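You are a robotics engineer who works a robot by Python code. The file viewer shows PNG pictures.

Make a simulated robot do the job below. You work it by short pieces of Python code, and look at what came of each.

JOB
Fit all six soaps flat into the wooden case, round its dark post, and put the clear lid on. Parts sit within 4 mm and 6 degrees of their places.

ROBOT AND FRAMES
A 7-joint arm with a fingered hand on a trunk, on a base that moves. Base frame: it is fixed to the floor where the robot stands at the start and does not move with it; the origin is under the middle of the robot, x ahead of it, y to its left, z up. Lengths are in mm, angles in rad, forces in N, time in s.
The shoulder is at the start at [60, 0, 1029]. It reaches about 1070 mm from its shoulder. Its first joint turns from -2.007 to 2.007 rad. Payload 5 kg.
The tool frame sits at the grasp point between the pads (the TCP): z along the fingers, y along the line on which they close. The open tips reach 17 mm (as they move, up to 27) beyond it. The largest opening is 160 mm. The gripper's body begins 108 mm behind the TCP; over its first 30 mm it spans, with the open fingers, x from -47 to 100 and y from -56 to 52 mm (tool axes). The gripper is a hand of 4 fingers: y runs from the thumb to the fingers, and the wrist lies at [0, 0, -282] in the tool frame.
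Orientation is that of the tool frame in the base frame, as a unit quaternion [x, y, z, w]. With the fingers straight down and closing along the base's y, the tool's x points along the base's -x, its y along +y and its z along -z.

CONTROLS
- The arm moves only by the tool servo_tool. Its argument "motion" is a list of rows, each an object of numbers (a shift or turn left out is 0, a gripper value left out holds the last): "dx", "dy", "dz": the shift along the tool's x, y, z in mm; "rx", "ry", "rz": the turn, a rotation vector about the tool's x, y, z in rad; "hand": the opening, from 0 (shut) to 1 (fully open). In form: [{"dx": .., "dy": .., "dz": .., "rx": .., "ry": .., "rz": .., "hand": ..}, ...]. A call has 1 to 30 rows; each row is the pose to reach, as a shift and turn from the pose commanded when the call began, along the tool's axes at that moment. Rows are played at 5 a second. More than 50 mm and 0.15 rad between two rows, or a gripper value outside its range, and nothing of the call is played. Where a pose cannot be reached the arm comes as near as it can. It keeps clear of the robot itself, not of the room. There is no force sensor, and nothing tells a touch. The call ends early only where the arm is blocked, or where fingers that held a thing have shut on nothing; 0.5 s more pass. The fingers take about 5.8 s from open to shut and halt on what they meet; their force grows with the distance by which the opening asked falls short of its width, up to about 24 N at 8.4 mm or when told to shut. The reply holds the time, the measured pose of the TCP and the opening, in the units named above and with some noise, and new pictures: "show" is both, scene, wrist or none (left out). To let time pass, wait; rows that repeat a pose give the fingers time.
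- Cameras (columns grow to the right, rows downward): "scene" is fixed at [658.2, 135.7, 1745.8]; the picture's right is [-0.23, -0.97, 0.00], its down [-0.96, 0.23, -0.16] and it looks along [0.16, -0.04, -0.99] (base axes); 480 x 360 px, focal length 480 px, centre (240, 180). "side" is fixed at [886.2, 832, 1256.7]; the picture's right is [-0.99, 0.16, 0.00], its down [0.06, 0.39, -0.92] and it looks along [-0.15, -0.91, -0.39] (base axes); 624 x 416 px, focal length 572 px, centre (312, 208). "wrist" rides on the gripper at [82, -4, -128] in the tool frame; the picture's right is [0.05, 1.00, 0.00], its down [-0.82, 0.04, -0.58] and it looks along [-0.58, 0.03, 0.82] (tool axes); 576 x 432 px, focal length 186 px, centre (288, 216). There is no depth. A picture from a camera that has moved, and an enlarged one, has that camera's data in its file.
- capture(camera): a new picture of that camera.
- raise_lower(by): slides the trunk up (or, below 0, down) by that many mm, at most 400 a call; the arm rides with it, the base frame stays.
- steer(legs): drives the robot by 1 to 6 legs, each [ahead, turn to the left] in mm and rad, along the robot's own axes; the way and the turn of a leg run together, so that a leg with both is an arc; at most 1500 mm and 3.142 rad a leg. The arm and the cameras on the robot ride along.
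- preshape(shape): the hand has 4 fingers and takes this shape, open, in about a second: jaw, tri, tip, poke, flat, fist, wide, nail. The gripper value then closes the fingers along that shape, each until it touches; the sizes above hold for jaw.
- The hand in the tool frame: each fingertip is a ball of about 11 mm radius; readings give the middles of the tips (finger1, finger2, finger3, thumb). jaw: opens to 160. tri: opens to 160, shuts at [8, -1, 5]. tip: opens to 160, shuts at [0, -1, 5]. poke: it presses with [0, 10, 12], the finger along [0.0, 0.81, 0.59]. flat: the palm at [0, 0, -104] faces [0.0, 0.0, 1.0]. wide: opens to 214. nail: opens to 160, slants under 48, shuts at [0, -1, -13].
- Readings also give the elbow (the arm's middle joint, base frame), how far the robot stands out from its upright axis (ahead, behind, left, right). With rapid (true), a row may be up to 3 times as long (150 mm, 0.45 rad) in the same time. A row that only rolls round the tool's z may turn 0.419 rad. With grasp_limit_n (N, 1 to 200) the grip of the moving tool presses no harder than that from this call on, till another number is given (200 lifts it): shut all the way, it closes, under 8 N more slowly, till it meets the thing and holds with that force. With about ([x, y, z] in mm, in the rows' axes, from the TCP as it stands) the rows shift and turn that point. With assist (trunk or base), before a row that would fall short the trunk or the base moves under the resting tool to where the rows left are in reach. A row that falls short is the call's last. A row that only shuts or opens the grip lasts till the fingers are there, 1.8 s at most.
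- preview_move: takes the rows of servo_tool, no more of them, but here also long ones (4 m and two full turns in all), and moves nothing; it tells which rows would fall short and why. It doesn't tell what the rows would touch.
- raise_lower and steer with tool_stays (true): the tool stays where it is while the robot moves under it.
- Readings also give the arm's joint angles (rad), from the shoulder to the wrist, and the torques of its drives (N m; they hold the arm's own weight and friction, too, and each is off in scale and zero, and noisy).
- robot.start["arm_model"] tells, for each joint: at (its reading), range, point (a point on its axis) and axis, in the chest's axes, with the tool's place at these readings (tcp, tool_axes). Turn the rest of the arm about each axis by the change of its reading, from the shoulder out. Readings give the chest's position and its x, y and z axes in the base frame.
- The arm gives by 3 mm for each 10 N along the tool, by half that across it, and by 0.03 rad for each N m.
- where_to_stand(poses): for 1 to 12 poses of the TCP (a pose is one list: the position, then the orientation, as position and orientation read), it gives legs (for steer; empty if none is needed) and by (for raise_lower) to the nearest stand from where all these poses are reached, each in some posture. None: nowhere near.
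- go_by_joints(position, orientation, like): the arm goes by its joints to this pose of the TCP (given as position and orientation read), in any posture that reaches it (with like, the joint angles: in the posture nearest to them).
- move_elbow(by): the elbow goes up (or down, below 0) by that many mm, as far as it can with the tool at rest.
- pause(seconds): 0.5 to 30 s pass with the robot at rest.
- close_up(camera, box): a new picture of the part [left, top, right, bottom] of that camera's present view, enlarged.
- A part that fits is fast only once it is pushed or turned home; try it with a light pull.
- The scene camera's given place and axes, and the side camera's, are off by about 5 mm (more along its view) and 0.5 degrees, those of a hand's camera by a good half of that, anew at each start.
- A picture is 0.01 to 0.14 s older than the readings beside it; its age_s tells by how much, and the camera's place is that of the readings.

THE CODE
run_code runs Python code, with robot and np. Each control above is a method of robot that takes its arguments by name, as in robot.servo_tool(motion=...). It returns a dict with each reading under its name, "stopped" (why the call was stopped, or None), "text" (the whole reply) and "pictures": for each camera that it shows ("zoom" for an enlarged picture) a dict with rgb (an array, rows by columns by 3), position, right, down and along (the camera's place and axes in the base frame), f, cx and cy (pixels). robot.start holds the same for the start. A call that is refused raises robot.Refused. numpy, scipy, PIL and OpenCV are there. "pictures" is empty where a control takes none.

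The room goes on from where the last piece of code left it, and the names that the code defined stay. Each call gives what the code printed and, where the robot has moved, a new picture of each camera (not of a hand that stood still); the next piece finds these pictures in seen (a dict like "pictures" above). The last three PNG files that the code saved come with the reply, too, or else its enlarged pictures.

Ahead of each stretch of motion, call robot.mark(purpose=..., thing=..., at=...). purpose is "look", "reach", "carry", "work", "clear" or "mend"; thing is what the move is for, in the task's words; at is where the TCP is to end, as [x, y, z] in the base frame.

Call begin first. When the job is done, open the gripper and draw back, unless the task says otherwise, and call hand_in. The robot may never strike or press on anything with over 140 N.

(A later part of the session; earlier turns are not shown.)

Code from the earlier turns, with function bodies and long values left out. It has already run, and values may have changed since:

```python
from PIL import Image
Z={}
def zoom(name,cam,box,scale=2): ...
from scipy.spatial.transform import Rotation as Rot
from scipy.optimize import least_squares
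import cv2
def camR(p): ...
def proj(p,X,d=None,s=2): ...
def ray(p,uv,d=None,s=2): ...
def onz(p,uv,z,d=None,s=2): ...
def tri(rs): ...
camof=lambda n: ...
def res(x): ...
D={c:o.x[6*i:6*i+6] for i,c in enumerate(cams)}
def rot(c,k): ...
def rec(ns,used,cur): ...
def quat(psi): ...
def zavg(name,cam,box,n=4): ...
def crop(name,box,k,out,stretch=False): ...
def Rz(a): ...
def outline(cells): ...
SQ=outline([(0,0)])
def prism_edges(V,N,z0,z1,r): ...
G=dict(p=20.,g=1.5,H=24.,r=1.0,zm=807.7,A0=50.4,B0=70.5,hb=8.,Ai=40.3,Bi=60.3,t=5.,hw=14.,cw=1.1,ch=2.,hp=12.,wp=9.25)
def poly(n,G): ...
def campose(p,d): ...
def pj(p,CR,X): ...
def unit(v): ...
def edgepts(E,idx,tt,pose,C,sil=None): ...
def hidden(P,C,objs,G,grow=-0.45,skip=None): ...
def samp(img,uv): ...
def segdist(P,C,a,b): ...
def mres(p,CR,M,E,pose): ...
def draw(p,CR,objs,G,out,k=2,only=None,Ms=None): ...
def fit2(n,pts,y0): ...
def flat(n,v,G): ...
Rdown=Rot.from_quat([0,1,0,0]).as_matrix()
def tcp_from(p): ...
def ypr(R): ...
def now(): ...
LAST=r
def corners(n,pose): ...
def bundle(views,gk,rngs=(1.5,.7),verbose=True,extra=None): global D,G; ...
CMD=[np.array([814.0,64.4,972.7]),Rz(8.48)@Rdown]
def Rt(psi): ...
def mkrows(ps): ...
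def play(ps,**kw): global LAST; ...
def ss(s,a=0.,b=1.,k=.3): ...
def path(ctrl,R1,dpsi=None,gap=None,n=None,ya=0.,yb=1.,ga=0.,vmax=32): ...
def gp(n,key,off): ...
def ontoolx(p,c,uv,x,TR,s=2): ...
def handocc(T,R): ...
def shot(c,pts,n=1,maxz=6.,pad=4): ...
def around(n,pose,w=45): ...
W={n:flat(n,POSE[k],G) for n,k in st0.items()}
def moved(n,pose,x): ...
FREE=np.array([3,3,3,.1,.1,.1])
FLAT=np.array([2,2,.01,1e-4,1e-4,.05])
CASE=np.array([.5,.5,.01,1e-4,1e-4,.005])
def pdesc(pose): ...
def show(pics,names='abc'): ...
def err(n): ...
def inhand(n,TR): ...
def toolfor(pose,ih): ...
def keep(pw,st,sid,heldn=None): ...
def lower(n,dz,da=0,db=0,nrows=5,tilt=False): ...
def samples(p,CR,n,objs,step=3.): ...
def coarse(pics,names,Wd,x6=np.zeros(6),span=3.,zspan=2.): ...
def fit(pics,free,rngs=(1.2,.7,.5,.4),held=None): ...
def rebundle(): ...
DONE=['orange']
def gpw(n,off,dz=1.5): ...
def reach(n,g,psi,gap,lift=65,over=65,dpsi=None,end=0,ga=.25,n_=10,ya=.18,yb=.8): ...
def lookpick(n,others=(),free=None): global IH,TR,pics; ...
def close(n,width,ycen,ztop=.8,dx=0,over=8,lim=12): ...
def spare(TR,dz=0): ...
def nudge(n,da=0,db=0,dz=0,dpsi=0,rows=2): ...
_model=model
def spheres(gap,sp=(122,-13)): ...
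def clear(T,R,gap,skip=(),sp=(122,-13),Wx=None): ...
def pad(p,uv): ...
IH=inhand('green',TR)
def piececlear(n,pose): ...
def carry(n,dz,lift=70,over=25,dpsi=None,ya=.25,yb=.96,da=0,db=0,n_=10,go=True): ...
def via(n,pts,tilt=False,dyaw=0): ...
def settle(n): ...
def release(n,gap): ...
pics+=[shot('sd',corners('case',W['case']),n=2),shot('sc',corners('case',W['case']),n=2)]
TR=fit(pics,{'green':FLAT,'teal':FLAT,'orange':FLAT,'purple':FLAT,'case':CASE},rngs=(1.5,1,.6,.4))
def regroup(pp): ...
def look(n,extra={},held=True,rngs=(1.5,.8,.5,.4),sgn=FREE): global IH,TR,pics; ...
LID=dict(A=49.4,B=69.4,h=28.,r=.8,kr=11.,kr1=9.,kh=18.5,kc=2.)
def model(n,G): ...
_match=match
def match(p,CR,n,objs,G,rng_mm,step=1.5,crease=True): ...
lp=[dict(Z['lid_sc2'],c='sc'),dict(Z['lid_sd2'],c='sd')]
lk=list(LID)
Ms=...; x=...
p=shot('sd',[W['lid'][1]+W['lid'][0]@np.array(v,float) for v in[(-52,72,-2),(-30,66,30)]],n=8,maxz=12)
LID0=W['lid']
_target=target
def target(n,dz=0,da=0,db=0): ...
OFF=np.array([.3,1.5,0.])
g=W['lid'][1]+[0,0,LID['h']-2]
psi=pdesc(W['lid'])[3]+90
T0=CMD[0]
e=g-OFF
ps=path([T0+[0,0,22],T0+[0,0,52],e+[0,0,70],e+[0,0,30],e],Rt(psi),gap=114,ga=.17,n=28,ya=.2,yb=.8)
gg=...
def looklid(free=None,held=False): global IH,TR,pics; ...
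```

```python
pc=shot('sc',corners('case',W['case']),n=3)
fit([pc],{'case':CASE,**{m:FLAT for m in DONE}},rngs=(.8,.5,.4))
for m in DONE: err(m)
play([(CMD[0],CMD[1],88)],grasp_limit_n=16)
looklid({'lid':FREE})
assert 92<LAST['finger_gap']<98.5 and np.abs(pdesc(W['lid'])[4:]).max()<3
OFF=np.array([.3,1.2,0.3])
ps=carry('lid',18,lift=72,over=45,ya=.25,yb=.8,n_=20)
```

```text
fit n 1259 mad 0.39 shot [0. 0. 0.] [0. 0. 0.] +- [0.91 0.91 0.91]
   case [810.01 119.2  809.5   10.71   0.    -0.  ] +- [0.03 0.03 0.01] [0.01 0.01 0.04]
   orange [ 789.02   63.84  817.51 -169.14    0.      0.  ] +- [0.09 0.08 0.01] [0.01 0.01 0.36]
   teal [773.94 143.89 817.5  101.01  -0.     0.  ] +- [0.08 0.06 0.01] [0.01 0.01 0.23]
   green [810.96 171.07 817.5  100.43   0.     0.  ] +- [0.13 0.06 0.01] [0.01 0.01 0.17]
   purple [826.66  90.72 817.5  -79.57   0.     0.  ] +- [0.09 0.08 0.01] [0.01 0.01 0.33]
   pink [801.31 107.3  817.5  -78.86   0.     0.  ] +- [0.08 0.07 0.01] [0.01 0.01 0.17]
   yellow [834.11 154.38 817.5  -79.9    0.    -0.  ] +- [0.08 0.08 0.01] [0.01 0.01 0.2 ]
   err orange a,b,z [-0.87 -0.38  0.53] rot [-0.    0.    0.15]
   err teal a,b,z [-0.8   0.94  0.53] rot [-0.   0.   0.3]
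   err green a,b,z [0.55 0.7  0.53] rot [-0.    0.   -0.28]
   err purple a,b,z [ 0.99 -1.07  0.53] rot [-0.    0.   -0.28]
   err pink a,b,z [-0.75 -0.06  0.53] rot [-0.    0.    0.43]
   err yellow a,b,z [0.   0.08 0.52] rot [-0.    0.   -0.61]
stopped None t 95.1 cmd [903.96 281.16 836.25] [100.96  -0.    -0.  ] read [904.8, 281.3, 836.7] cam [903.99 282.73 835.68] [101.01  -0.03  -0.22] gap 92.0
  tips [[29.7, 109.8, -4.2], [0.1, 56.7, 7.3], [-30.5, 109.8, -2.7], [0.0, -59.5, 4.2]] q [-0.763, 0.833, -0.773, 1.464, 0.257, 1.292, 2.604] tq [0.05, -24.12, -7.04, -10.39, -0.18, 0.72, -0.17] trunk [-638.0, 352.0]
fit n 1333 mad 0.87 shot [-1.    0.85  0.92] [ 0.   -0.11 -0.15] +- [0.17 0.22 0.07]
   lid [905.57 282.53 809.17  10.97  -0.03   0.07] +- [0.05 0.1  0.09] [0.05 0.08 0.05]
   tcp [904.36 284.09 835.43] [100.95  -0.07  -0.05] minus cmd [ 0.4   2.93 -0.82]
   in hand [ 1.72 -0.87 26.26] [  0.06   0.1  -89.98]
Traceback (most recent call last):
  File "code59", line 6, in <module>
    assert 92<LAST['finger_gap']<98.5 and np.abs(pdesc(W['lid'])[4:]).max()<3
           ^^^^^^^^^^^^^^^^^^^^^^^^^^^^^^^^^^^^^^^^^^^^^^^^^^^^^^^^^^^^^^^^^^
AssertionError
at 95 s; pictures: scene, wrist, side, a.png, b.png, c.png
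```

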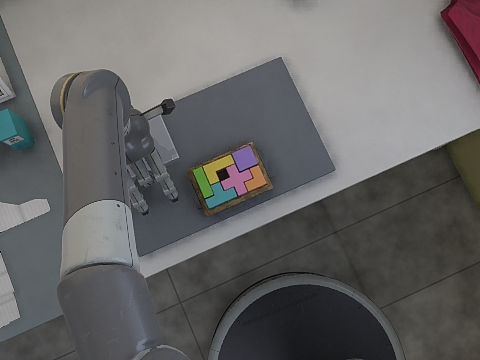

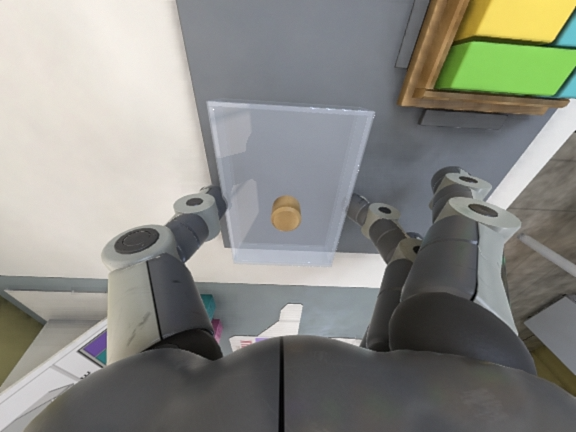

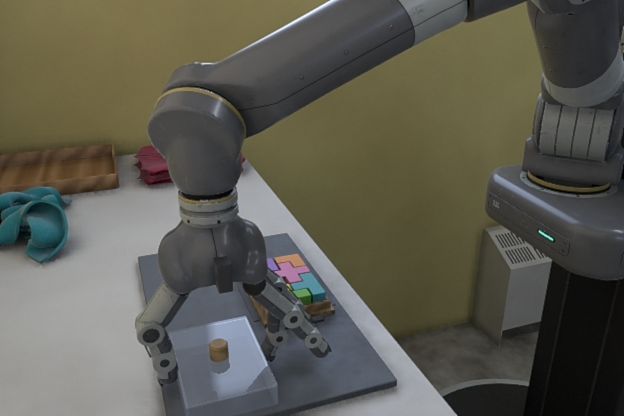

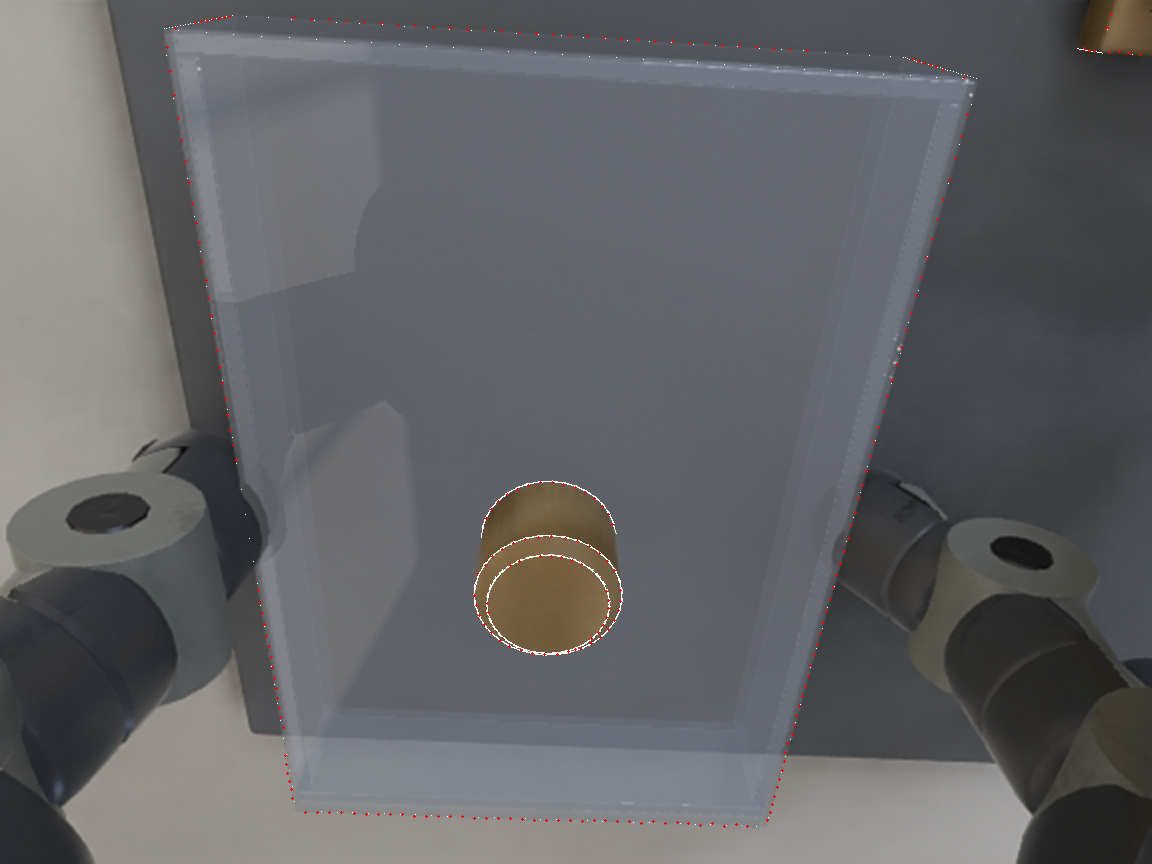

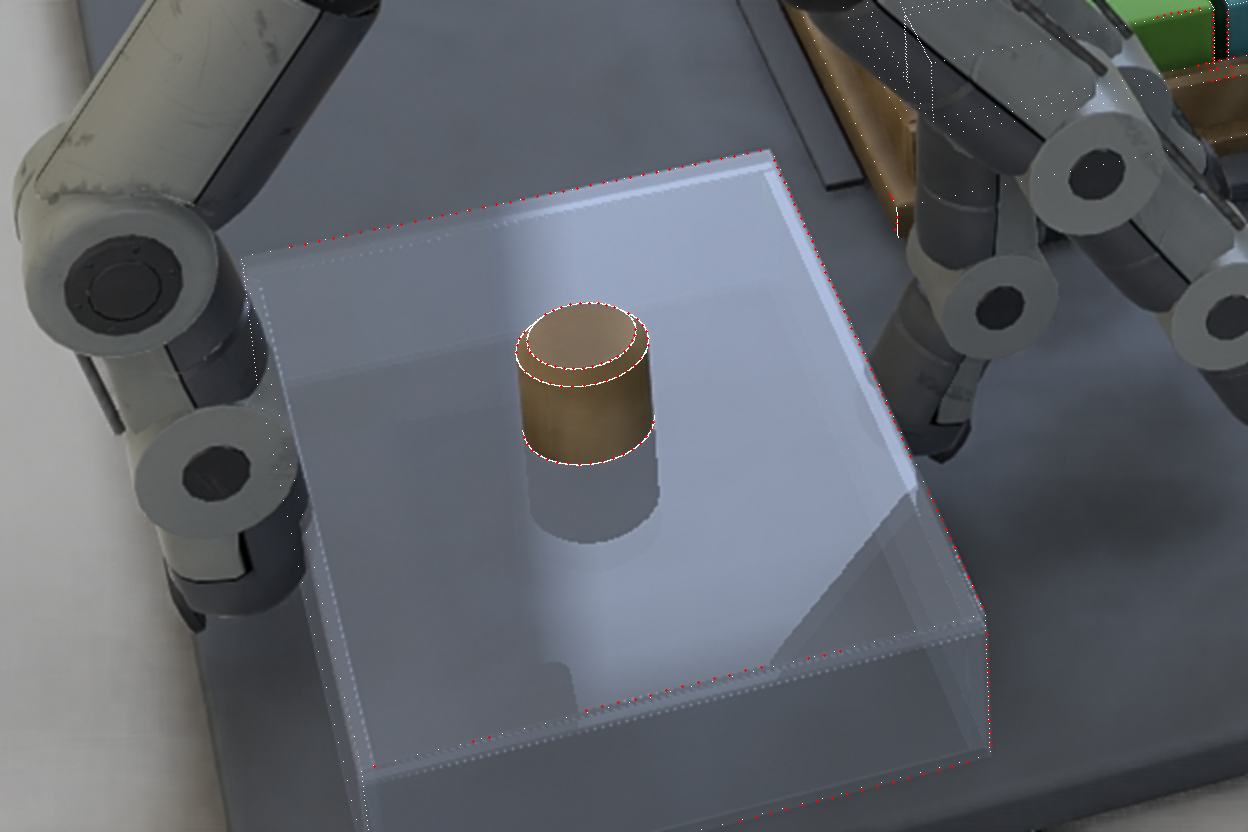

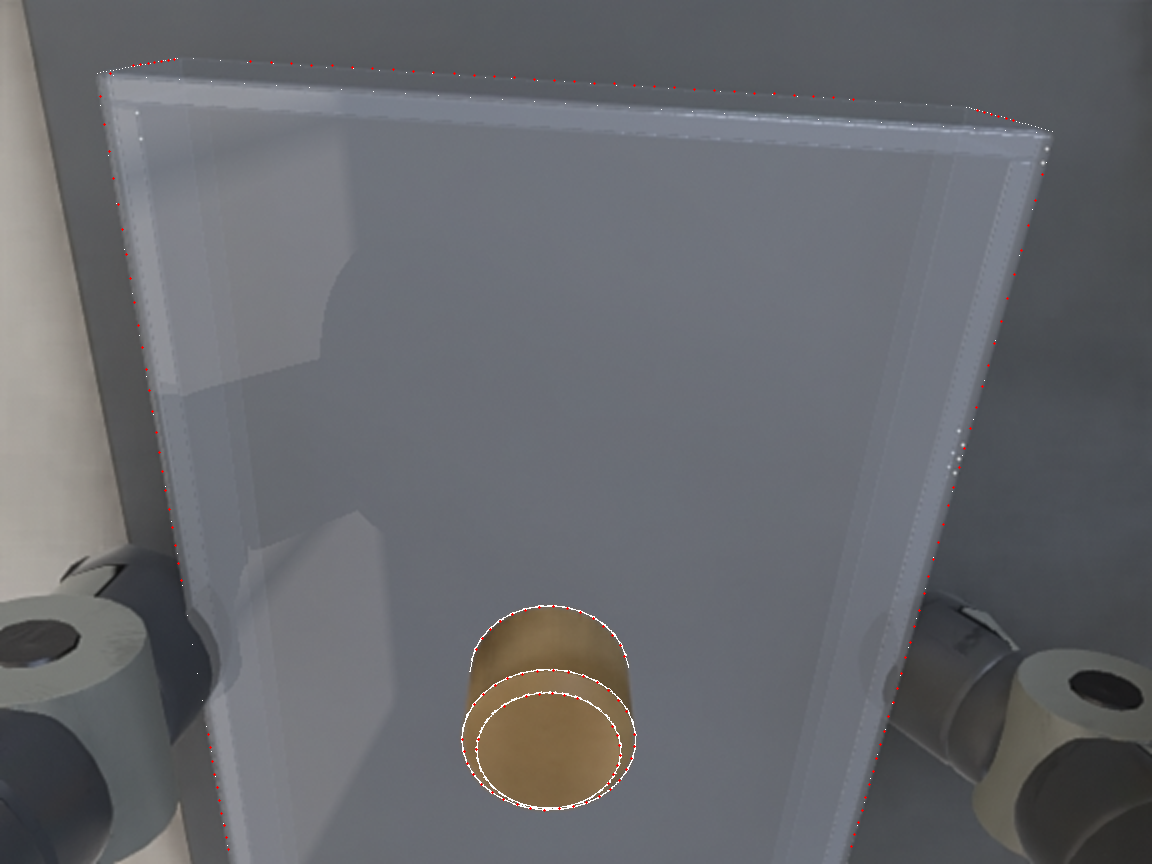

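```python
OFF=np.array([.3,1.2,0.3])
ps=carry('lid',19,lift=72,over=45,ya=.25,yb=.8,n_=20)
_hidden=hidden
def hidden(P,C,objs,G,grow=-0.45,skip=None):
    if skip not in(None,'lid') and 'lid' in objs: objs={k:v for k,v in objs.items() if k!='lid'}
    return _hidden(P,C,objs,G,grow,skip)
looklid({'lid':FREE,'case':CASE*.3},held=True);err('lid')
```

```text
28 rows [(23.6, 'case'), (23.6, 'case'), (23.6, 'case'), (24.7, 'case'), (27.9, 'case'), (31.4, 'case'), (35.4, 'case'), (39.2, 'green'), (42.1, 'green'), (41.9, 'green'), (40.4, 'green'), (38.9, 'green'), (39.9, 'green'), (40.4, 'yellow'), (39.8, 'pink'), (38.2, 'orange'), (35.6, 'orange'), (32.3, 'orange'), (28.8, 'green'), (23.3, 'teal'), (18.2, 'teal'), (13.5, 'teal'), (9.7, 'teal'), (7.8, 'teal'), (7.5, 'teal'), (7.5, 'teal'), (7.5, 'teal'), (7.4, 'case')]
stopped None t 101.1 cmd [808.48 119.55 862.45] [100.69  -0.04  -0.12] read [807.3, 119.6, 863.1] cam [809.2  121.21 862.72] [100.48  -0.07  -0.25] gap 104.7
  tips [[30.2, 93.9, 4.7], [-0.4, 56.3, 6.5], [-30.2, 93.5, 4.2], [0.0, -59.5, 4.2]] q [-0.782, 0.503, -0.906, 1.96, 0.209, 1.072, 2.44] tq [-0.76, -15.52, -5.54, -10.16, -0.02, 0.64, -0.1] trunk [-638.0, 352.0]
fit n 1968 mad 0.71 shot [0.32 0.33 0.64] [-0.04 -0.14 -0.1 ] +- [0.19 0.17 0.05]
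   lid [809.13 119.87 837.23  10.47  -0.02  -0.67] +- [0.03 0.04 0.04] [0.06 0.07 0.04]
   case [810.13 119.18 809.5   10.71   0.    -0.  ] +- [0.08 0.05 0.  ] [0.   0.   0.06]
   tcp [808.39 121.57 862.32] [100.48  -0.16  -0.09] minus cmd [-0.09  2.02 -0.13]
   in hand [ 1.73 -0.39 25.1 ] [  0.03  -0.59 -90.01]
   err lid a,b,z [-0.86  0.86 19.73] rot [-0.14 -0.65 -0.24]
at 101 s; pictures: scene, wrist, side, a.png, b.png, c.png
```

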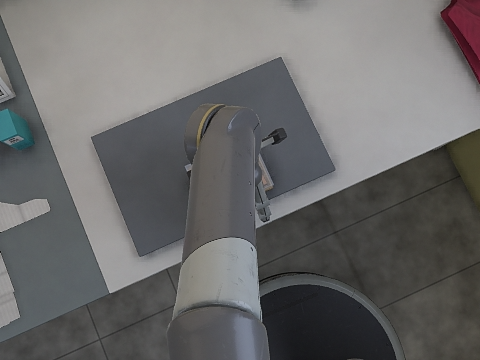

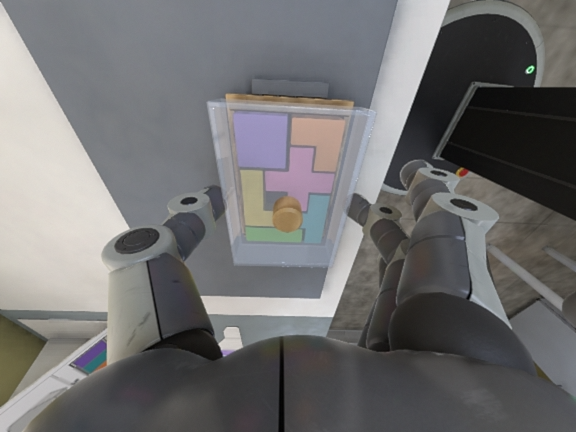

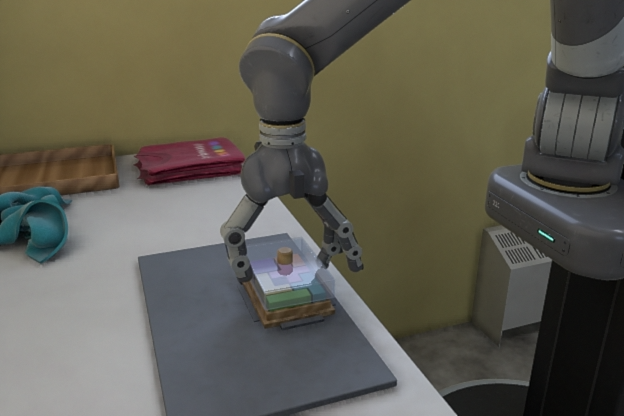

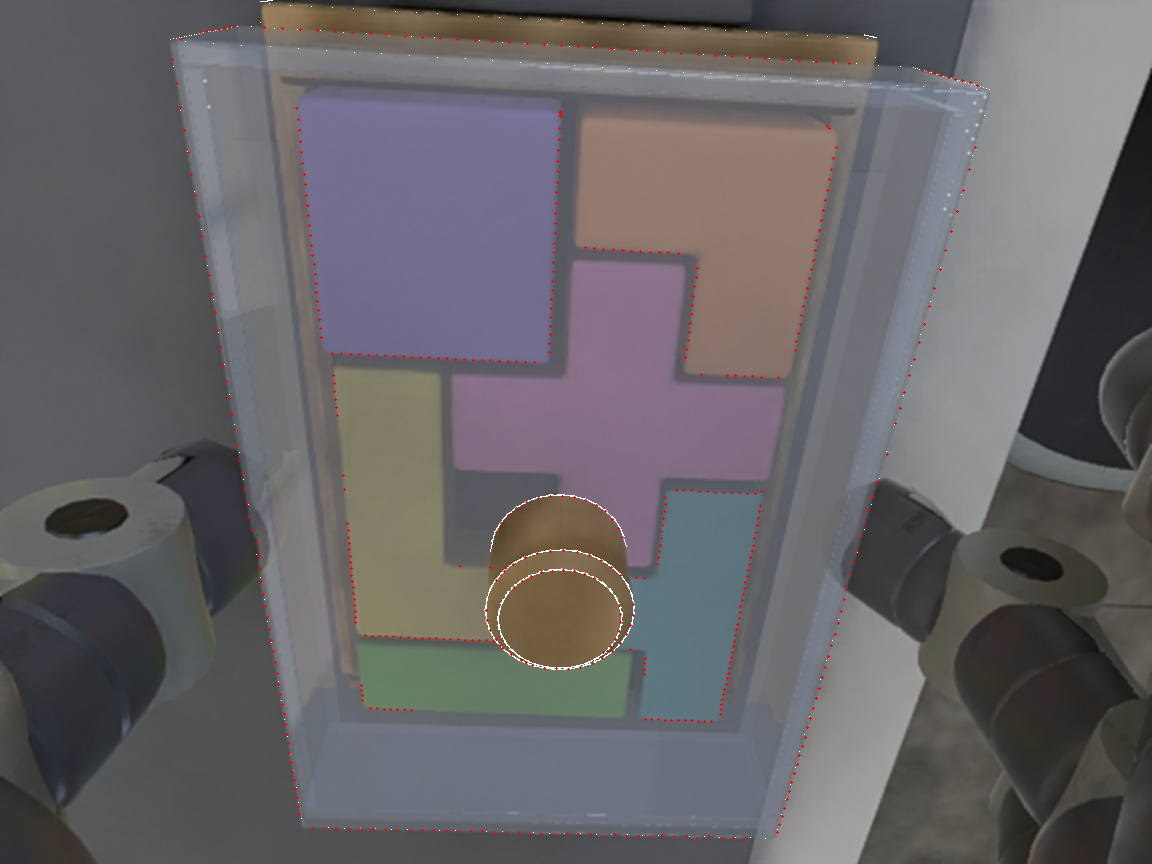

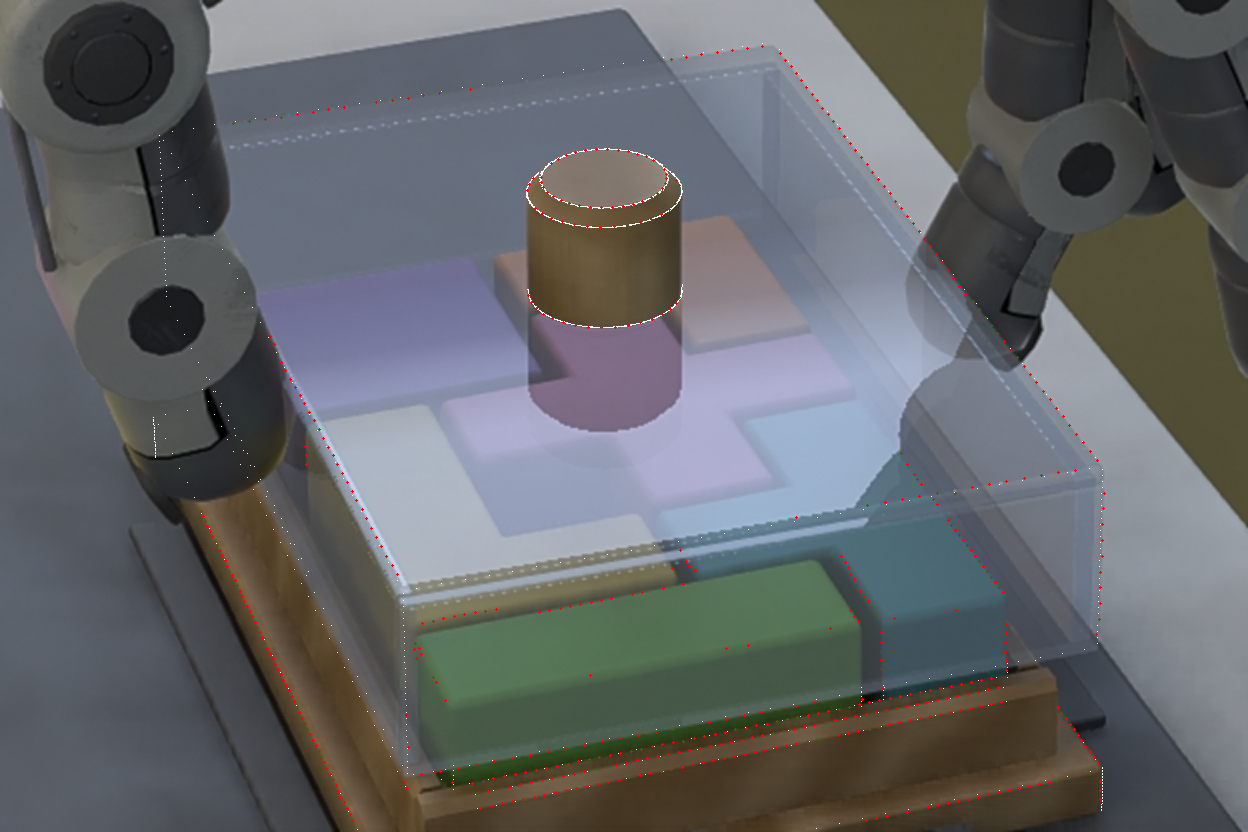

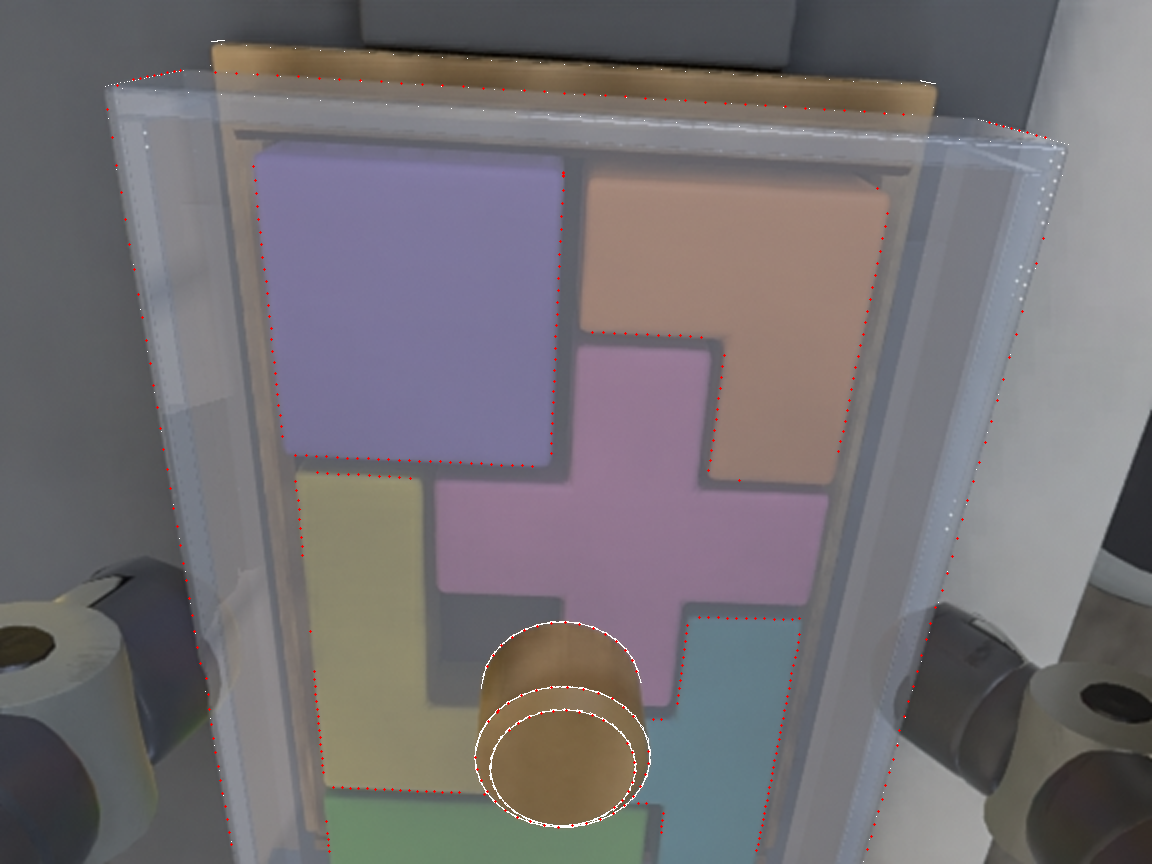

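```python
via('lid',[(-.3,.3,18),(-.25,.2,15.5),(-.25,.2,13),(-.25,.2,11),(-.25,.2,9),(-.25,.2,8)],tilt=True)
looklid({'lid':FREE,'case':CASE},held=True);err('lid')
```

```text
end: finger 12.9 pink | knuckle 36.8 pink | thumb 12.9 yellow | spare 43.1 case
stopped None t 102.4 cmd [809.49 119.   850.73] [100.93  -0.02   0.54] read [810.0, 119.2, 851.1] cam [812.15 119.55 850.64] [101.06   0.12   0.22] gap 104.7
  tips [[30.2, 93.9, 4.7], [-0.4, 56.3, 6.5], [-30.2, 93.5, 4.2], [0.0, -59.5, 4.2]] q [-0.757, 0.529, -0.885, 1.957, 0.234, 1.061, 2.416] tq [0.22, -16.49, -5.66, -9.07, 0.0, 0.52, -0.19] trunk [-638.0, 352.0]
fit n 1992 mad 0.69 shot [1.39 2.41 0.17] [-0.21 -0.12 -0.29] +- [0.18 0.15 0.05]
   lid [810.78 118.84 826.17  10.85  -0.74  -0.62] +- [0.03 0.04 0.04] [0.06 0.07 0.04]
   case [810.11 119.67 809.5   10.72   0.    -0.  ] +- [0.14 0.2  0.01] [0.01 0.01 0.15]
   tcp [810.07 120.68 851.61] [100.9   -0.15   0.42] minus cmd [0.59 1.68 0.88]
   in hand [ 1.91 -0.54 25.44] [ -0.78  -0.91 -90.06]
   err lid a,b,z [ 0.51 -0.94  8.67] rot [-0.85 -0.46  0.12]
at 102 s; pictures: scene, wrist, side, a.png, b.png, c.png
```

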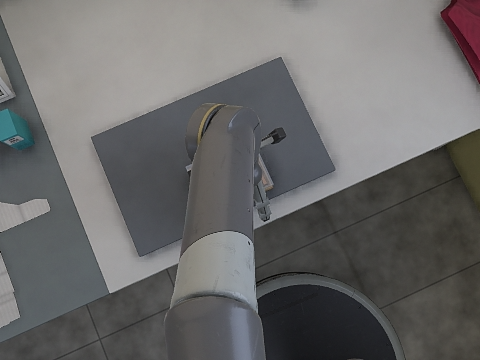

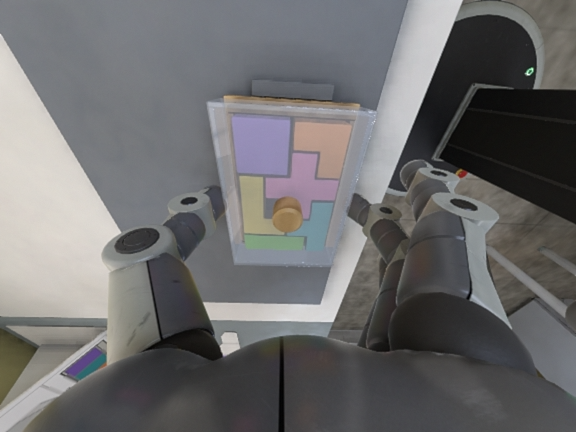

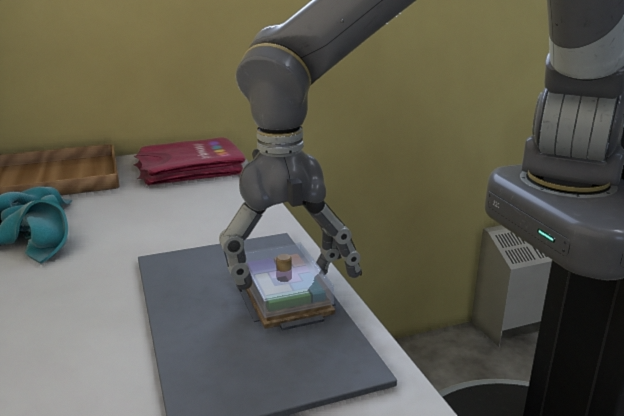

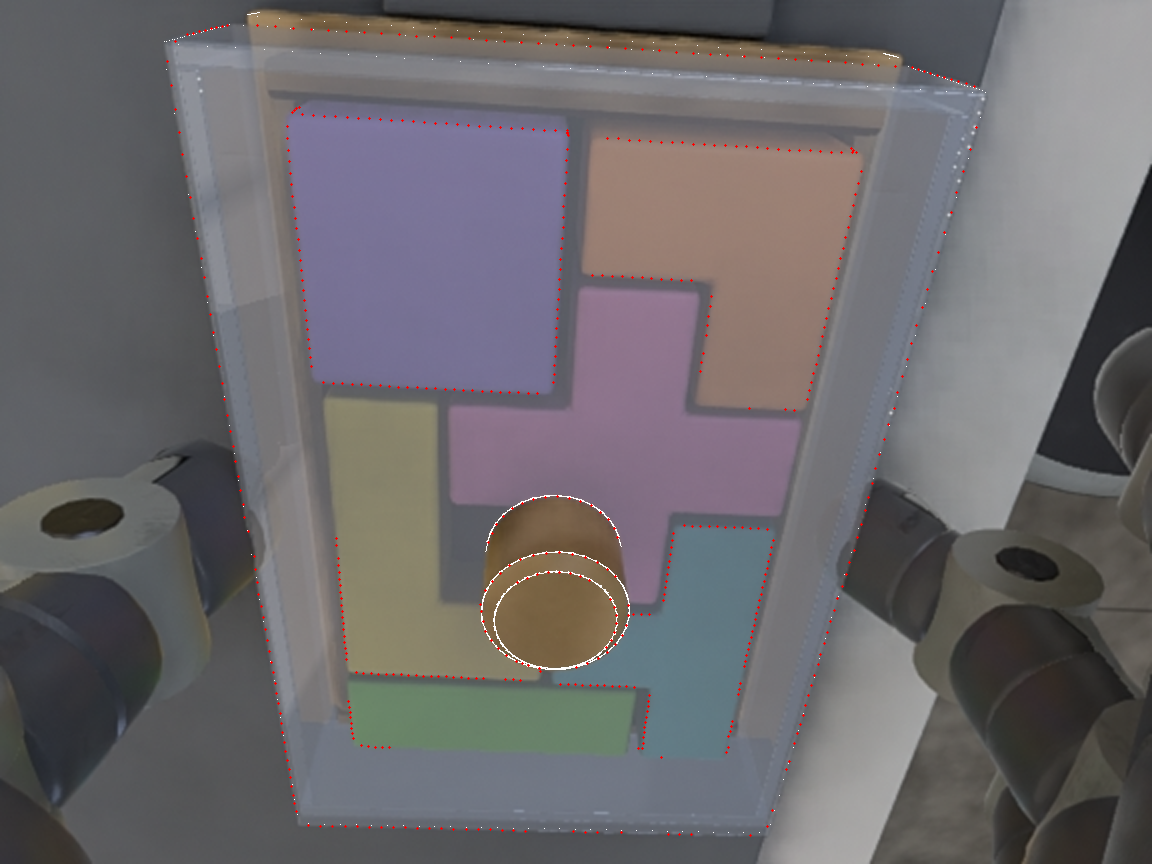

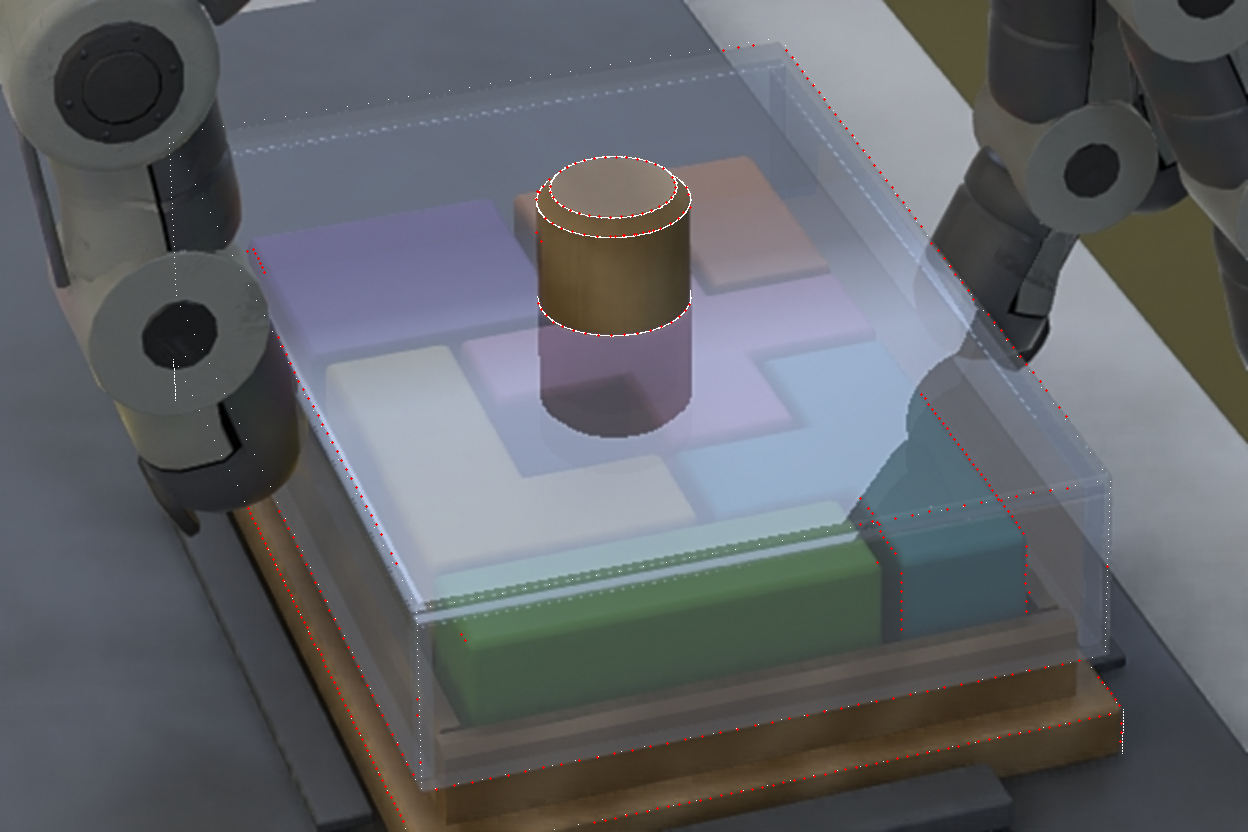

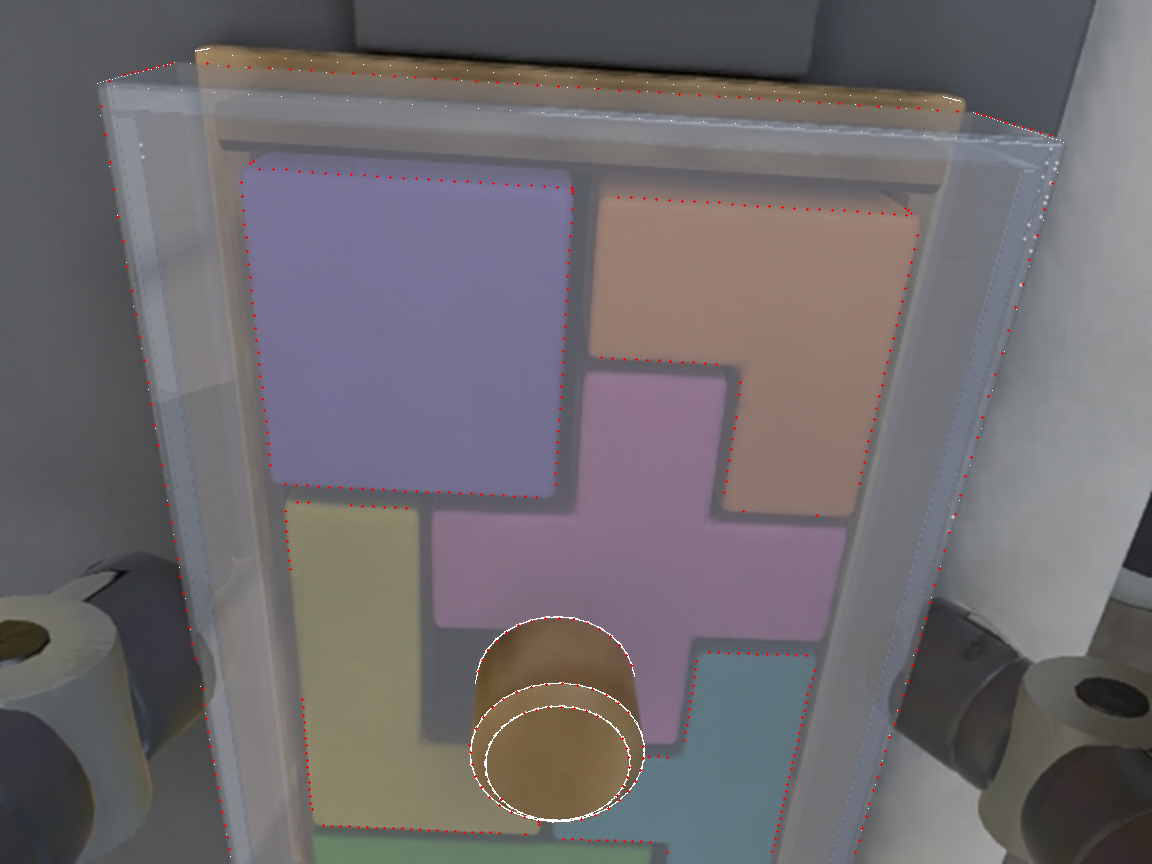

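```python
W['case']=(Rz(10.71),np.array([810.08,119.2,G['zm']]));err('lid')
c=np.zeros(3);ps=[]
for da,db,dz in[(.3,-.2,7),(.2,-.1,4.5),(.2,-.1,2),(.2,-.1,0),(.2,-.1,-1.7),(.2,-.1,-2.8)]:
    ps.append((CMD[0]+target('lid',dz,da,db)[1]-W['lid'][1],CMD[1],None))
robot.mark(purpose='work',thing='clear lid',at=[float(a) for a in ps[-1][0]])
play(ps)
looklid({'lid':FREE},held=True);err('lid')
```

```text
err lid a,b,z [ 0.62 -0.49  8.66] rot [-0.85 -0.47  0.13]
stopped None t 103.9 cmd [809.   119.3  839.26] [100.93  -0.02   0.54] read [809.4, 118.9, 843.0] cam [809.57 119.13 842.58] [101.03  -0.03   0.36] gap 104.1
  tips [[30.2, 93.9, 4.7], [-0.4, 56.3, 6.5], [-30.2, 93.5, 4.2], [0.0, -59.5, 4.2]] q [-0.747, 0.543, -0.873, 1.963, 0.255, 1.044, 2.409] tq [0.32, -13.02, -3.88, -7.44, 0.01, 0.49, -0.12] trunk [-638.0, 352.0]
fit n 1849 mad 0.70 shot [0.17 0.96 1.54] [ 0.15 -0.03 -0.17] +- [0.18 0.14 0.05]
   lid [809.51 119.33 817.5   10.86  -0.05   0.1 ] +- [0.04 0.04 0.04] [0.05 0.08 0.04]
   tcp [808.83 121.   842.09] [100.9    0.08   0.52] minus cmd [-0.17  1.7   2.83]
   in hand [ 1.84 -0.56 24.59] [ -0.21  -0.38 -90.04]
   err lid a,b,z [-0.53  0.24 -0.  ] rot [-0.03  0.11  0.15]
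at 104 s; pictures: scene, wrist, side, a.png, b.png, c.png
```

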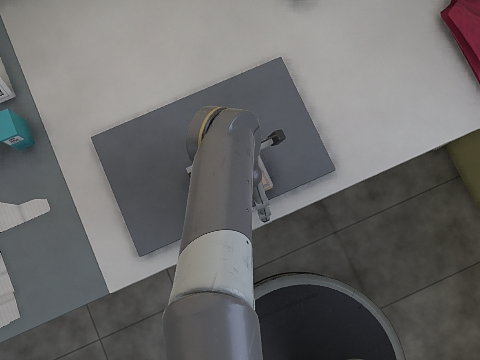

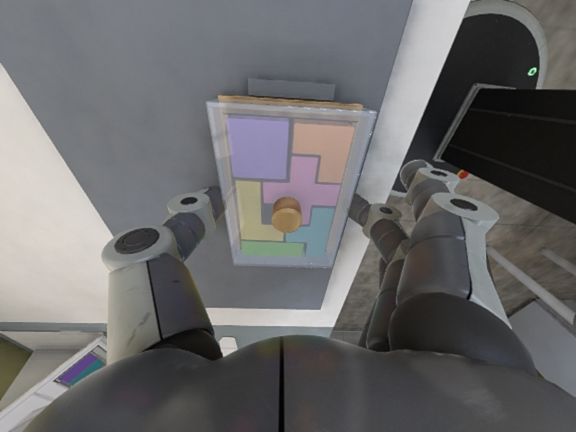

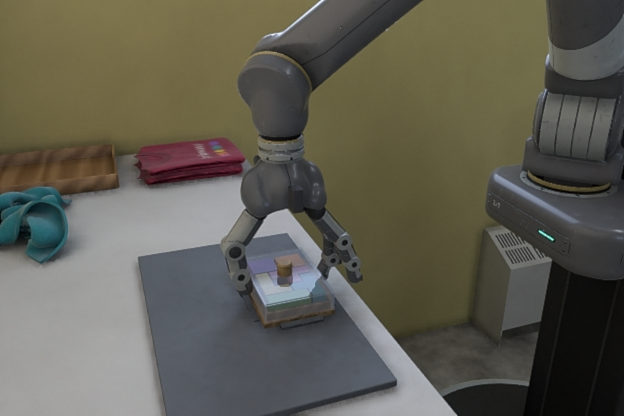

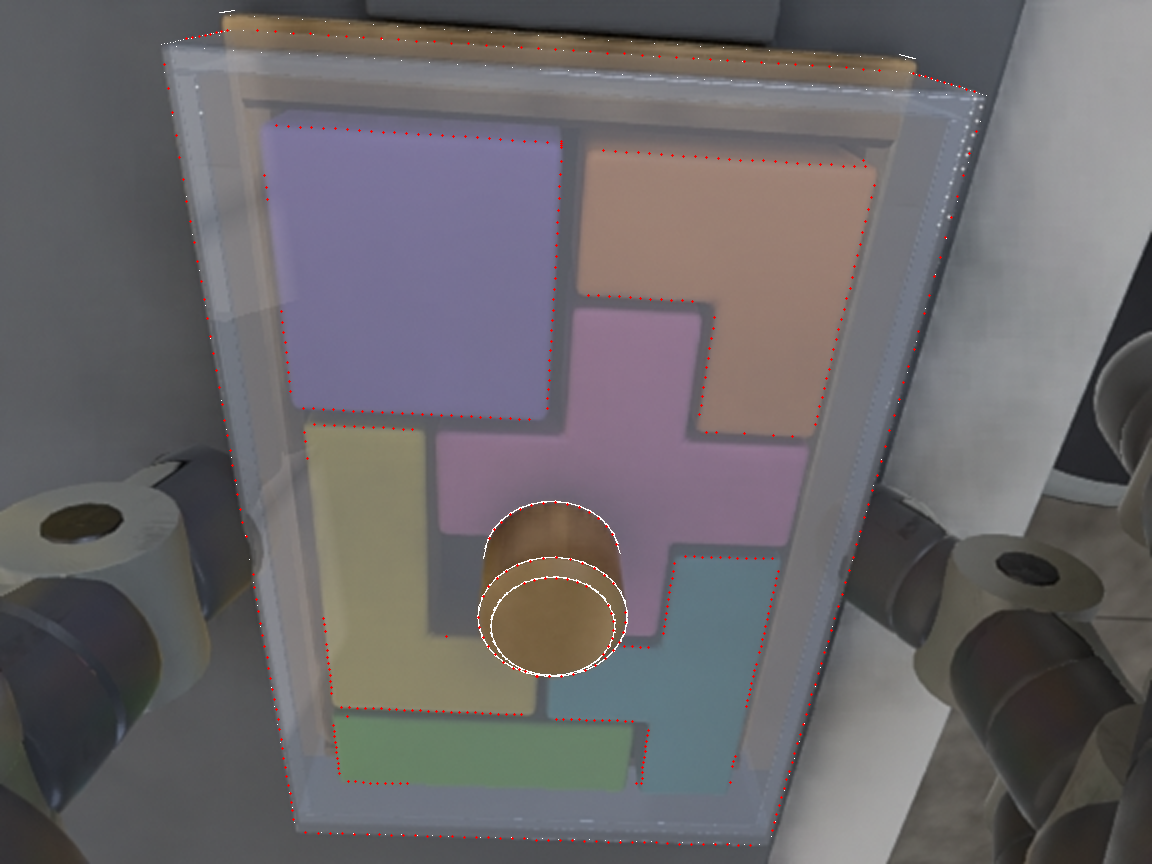

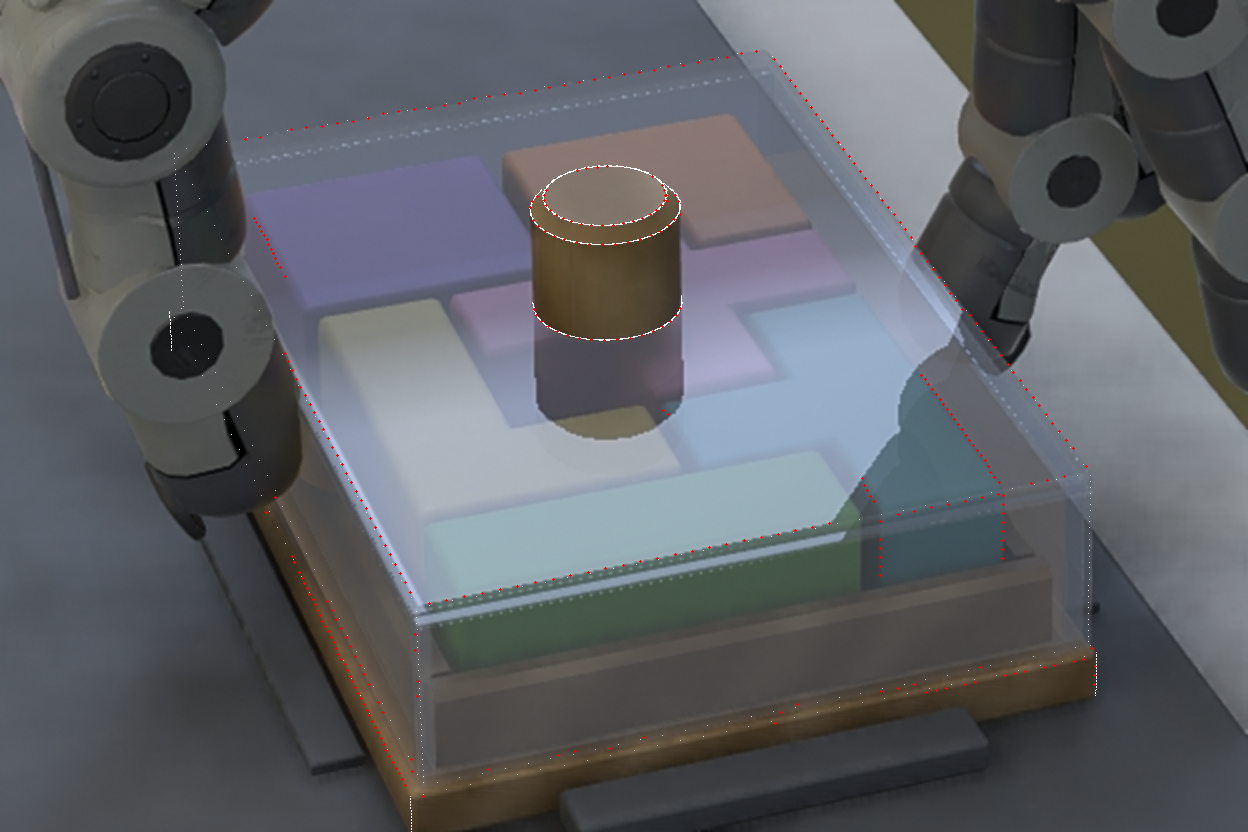

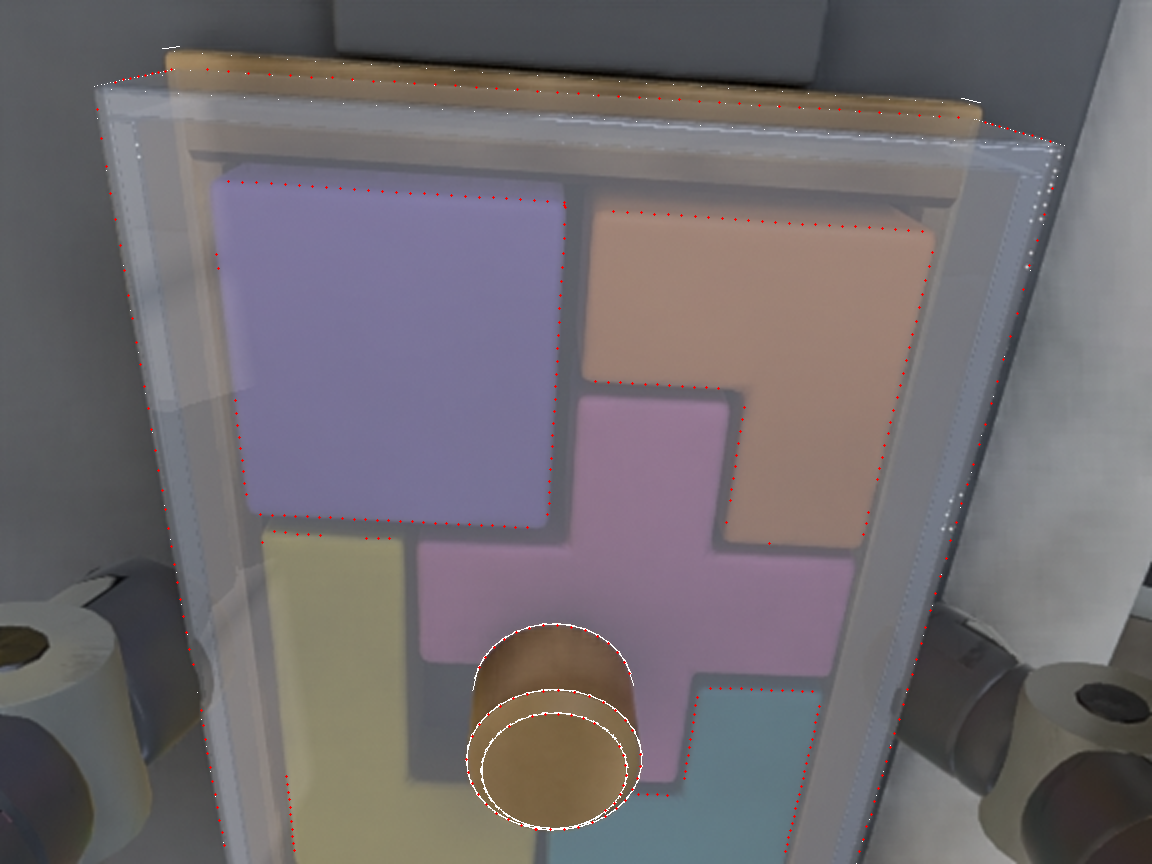

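```python
end=np.array([720,-30,975.])
robot.mark(purpose='clear',thing='clear lid',at=[float(a) for a in end])
play([(CMD[0]+[0,0,1.5],CMD[1],118)]*2)
assert LAST['fingertips'][1][1]>63 and LAST['fingertips'][3][1]<-65
ps=path([CMD[0]+[0,0,50],CMD[0]+[0,0,120],end],Rt(100.9),gap=160,n=12,ya=.3)
assert 'every row is in reach' in robot.preview_move(motion=mkrows(ps))['text']
play(ps)
cn=corners('lid',W['lid']);cs=np.vstack([cn,corners('case',W['case'])])
pics=[shot('sc',cs,n=4),shot('sd',cs,n=4)]
for p,k in zip(pics,'ab'): Image.fromarray(cv2.resize(p['rgb'].astype(np.uint8),None,fx=2,fy=2,interpolation=cv2.INTER_CUBIC)).save(k+'.png')
fit(pics,{'lid':FREE,'case':CASE,**{m:FLAT*.3 for m in DONE}},rngs=(.8,.5,.4))
for m in DONE+['lid']: err(m)
```

```text
stopped None t 104.8 cmd [809.   119.3  840.76] [100.93  -0.02   0.54] read [808.4, 118.8, 840.5] cam [809.93 120.7  841.23] [100.99   0.22   0.36] gap 116.3
  tips [[29.8, 98.9, 2.8], [-0.6, 64.3, 5.9], [-29.8, 99.6, 2.1], [0.9, -67.8, 5.2]] q [-0.749, 0.543, -0.871, 1.97, 0.26, 1.035, 2.41] tq [-0.59, -15.72, -5.41, -8.85, 0.1, 0.56, -0.12] trunk [-638.0, 352.0]
stopped None t 109.2 cmd [720. -30. 975.] [100.9  -0.   -0. ] read [720.7, -30.4, 974.2] cam [722.08 -27.52 973.65] [101.17  -0.08   0.18] gap 160.1
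  tips [[30.4, 124.1, -14.8], [-1.1, 90.9, 5.5], [-30.2, 124.7, -15.9], [0.6, -92.4, 4.4]] q [-0.89, -0.028, -1.173, 2.1, -0.375, 1.243, 2.484] tq [-0.32, -2.3, 0.4, -11.33, 0.16, 0.75, -0.15] trunk [-638.0, 352.0]
fit n 1209 mad 0.58 shot [0. 0. 0.] [0. 0. 0.] +- [0.91 0.91 0.91]
   lid [809.35 119.49 817.61  10.95   0.09   0.29] +- [0.05 0.06 0.05] [0.06 0.08 0.05]
   case [810.07 119.66 809.5   10.67  -0.     0.  ] +- [0.1  0.17 0.01] [0.01 0.01 0.11]
   orange [ 788.92   63.84  817.51 -169.24    0.      0.  ] +- [0.1  0.09 0.  ] [0.   0.   0.34]
   teal [774.15 143.98 817.5  101.4   -0.     0.  ] +- [0.07 0.06 0.  ] [0.   0.   0.19]
   green [810.94 171.02 817.5  100.6    0.     0.  ] +- [0.14 0.08 0.  ] [0.   0.   0.28]
   purple [826.7   90.67 817.5  -79.35   0.     0.  ] +- [0.08 0.08 0.  ] [0.  0.  0.3]
   pink [801.31 107.3  817.5  -78.86   0.     0.  ] +- [0.6 0.6 0. ] [0.   0.   0.86]
   yellow [834.08 154.44 817.5  -79.9    0.    -0.  ] +- [0.07 0.1  0.  ] [0.   0.   0.22]
   err orange a,b,z [-1.07 -0.84  0.53] rot [0.   0.   0.09]
   err teal a,b,z [-0.74  0.56  0.53] rot [-0.    0.    0.73]
   err green a,b,z [0.35 0.22 0.53] rot [ 0.    0.   -0.07]
   err purple a,b,z [ 0.96 -1.51  0.53] rot [ 0.    0.   -0.02]
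   err pink a,b,z [-0.88 -0.51  0.53] rot [0.   0.   0.47]
   err yellow a,b,z [-0.17 -0.27  0.53] rot [ 0.   -0.   -0.57]
   err lid a,b,z [-0.74 -0.03  0.11] rot [0.14 0.27 0.28]
at 109 s; pictures: scene, wrist, side, a.png, b.png
```

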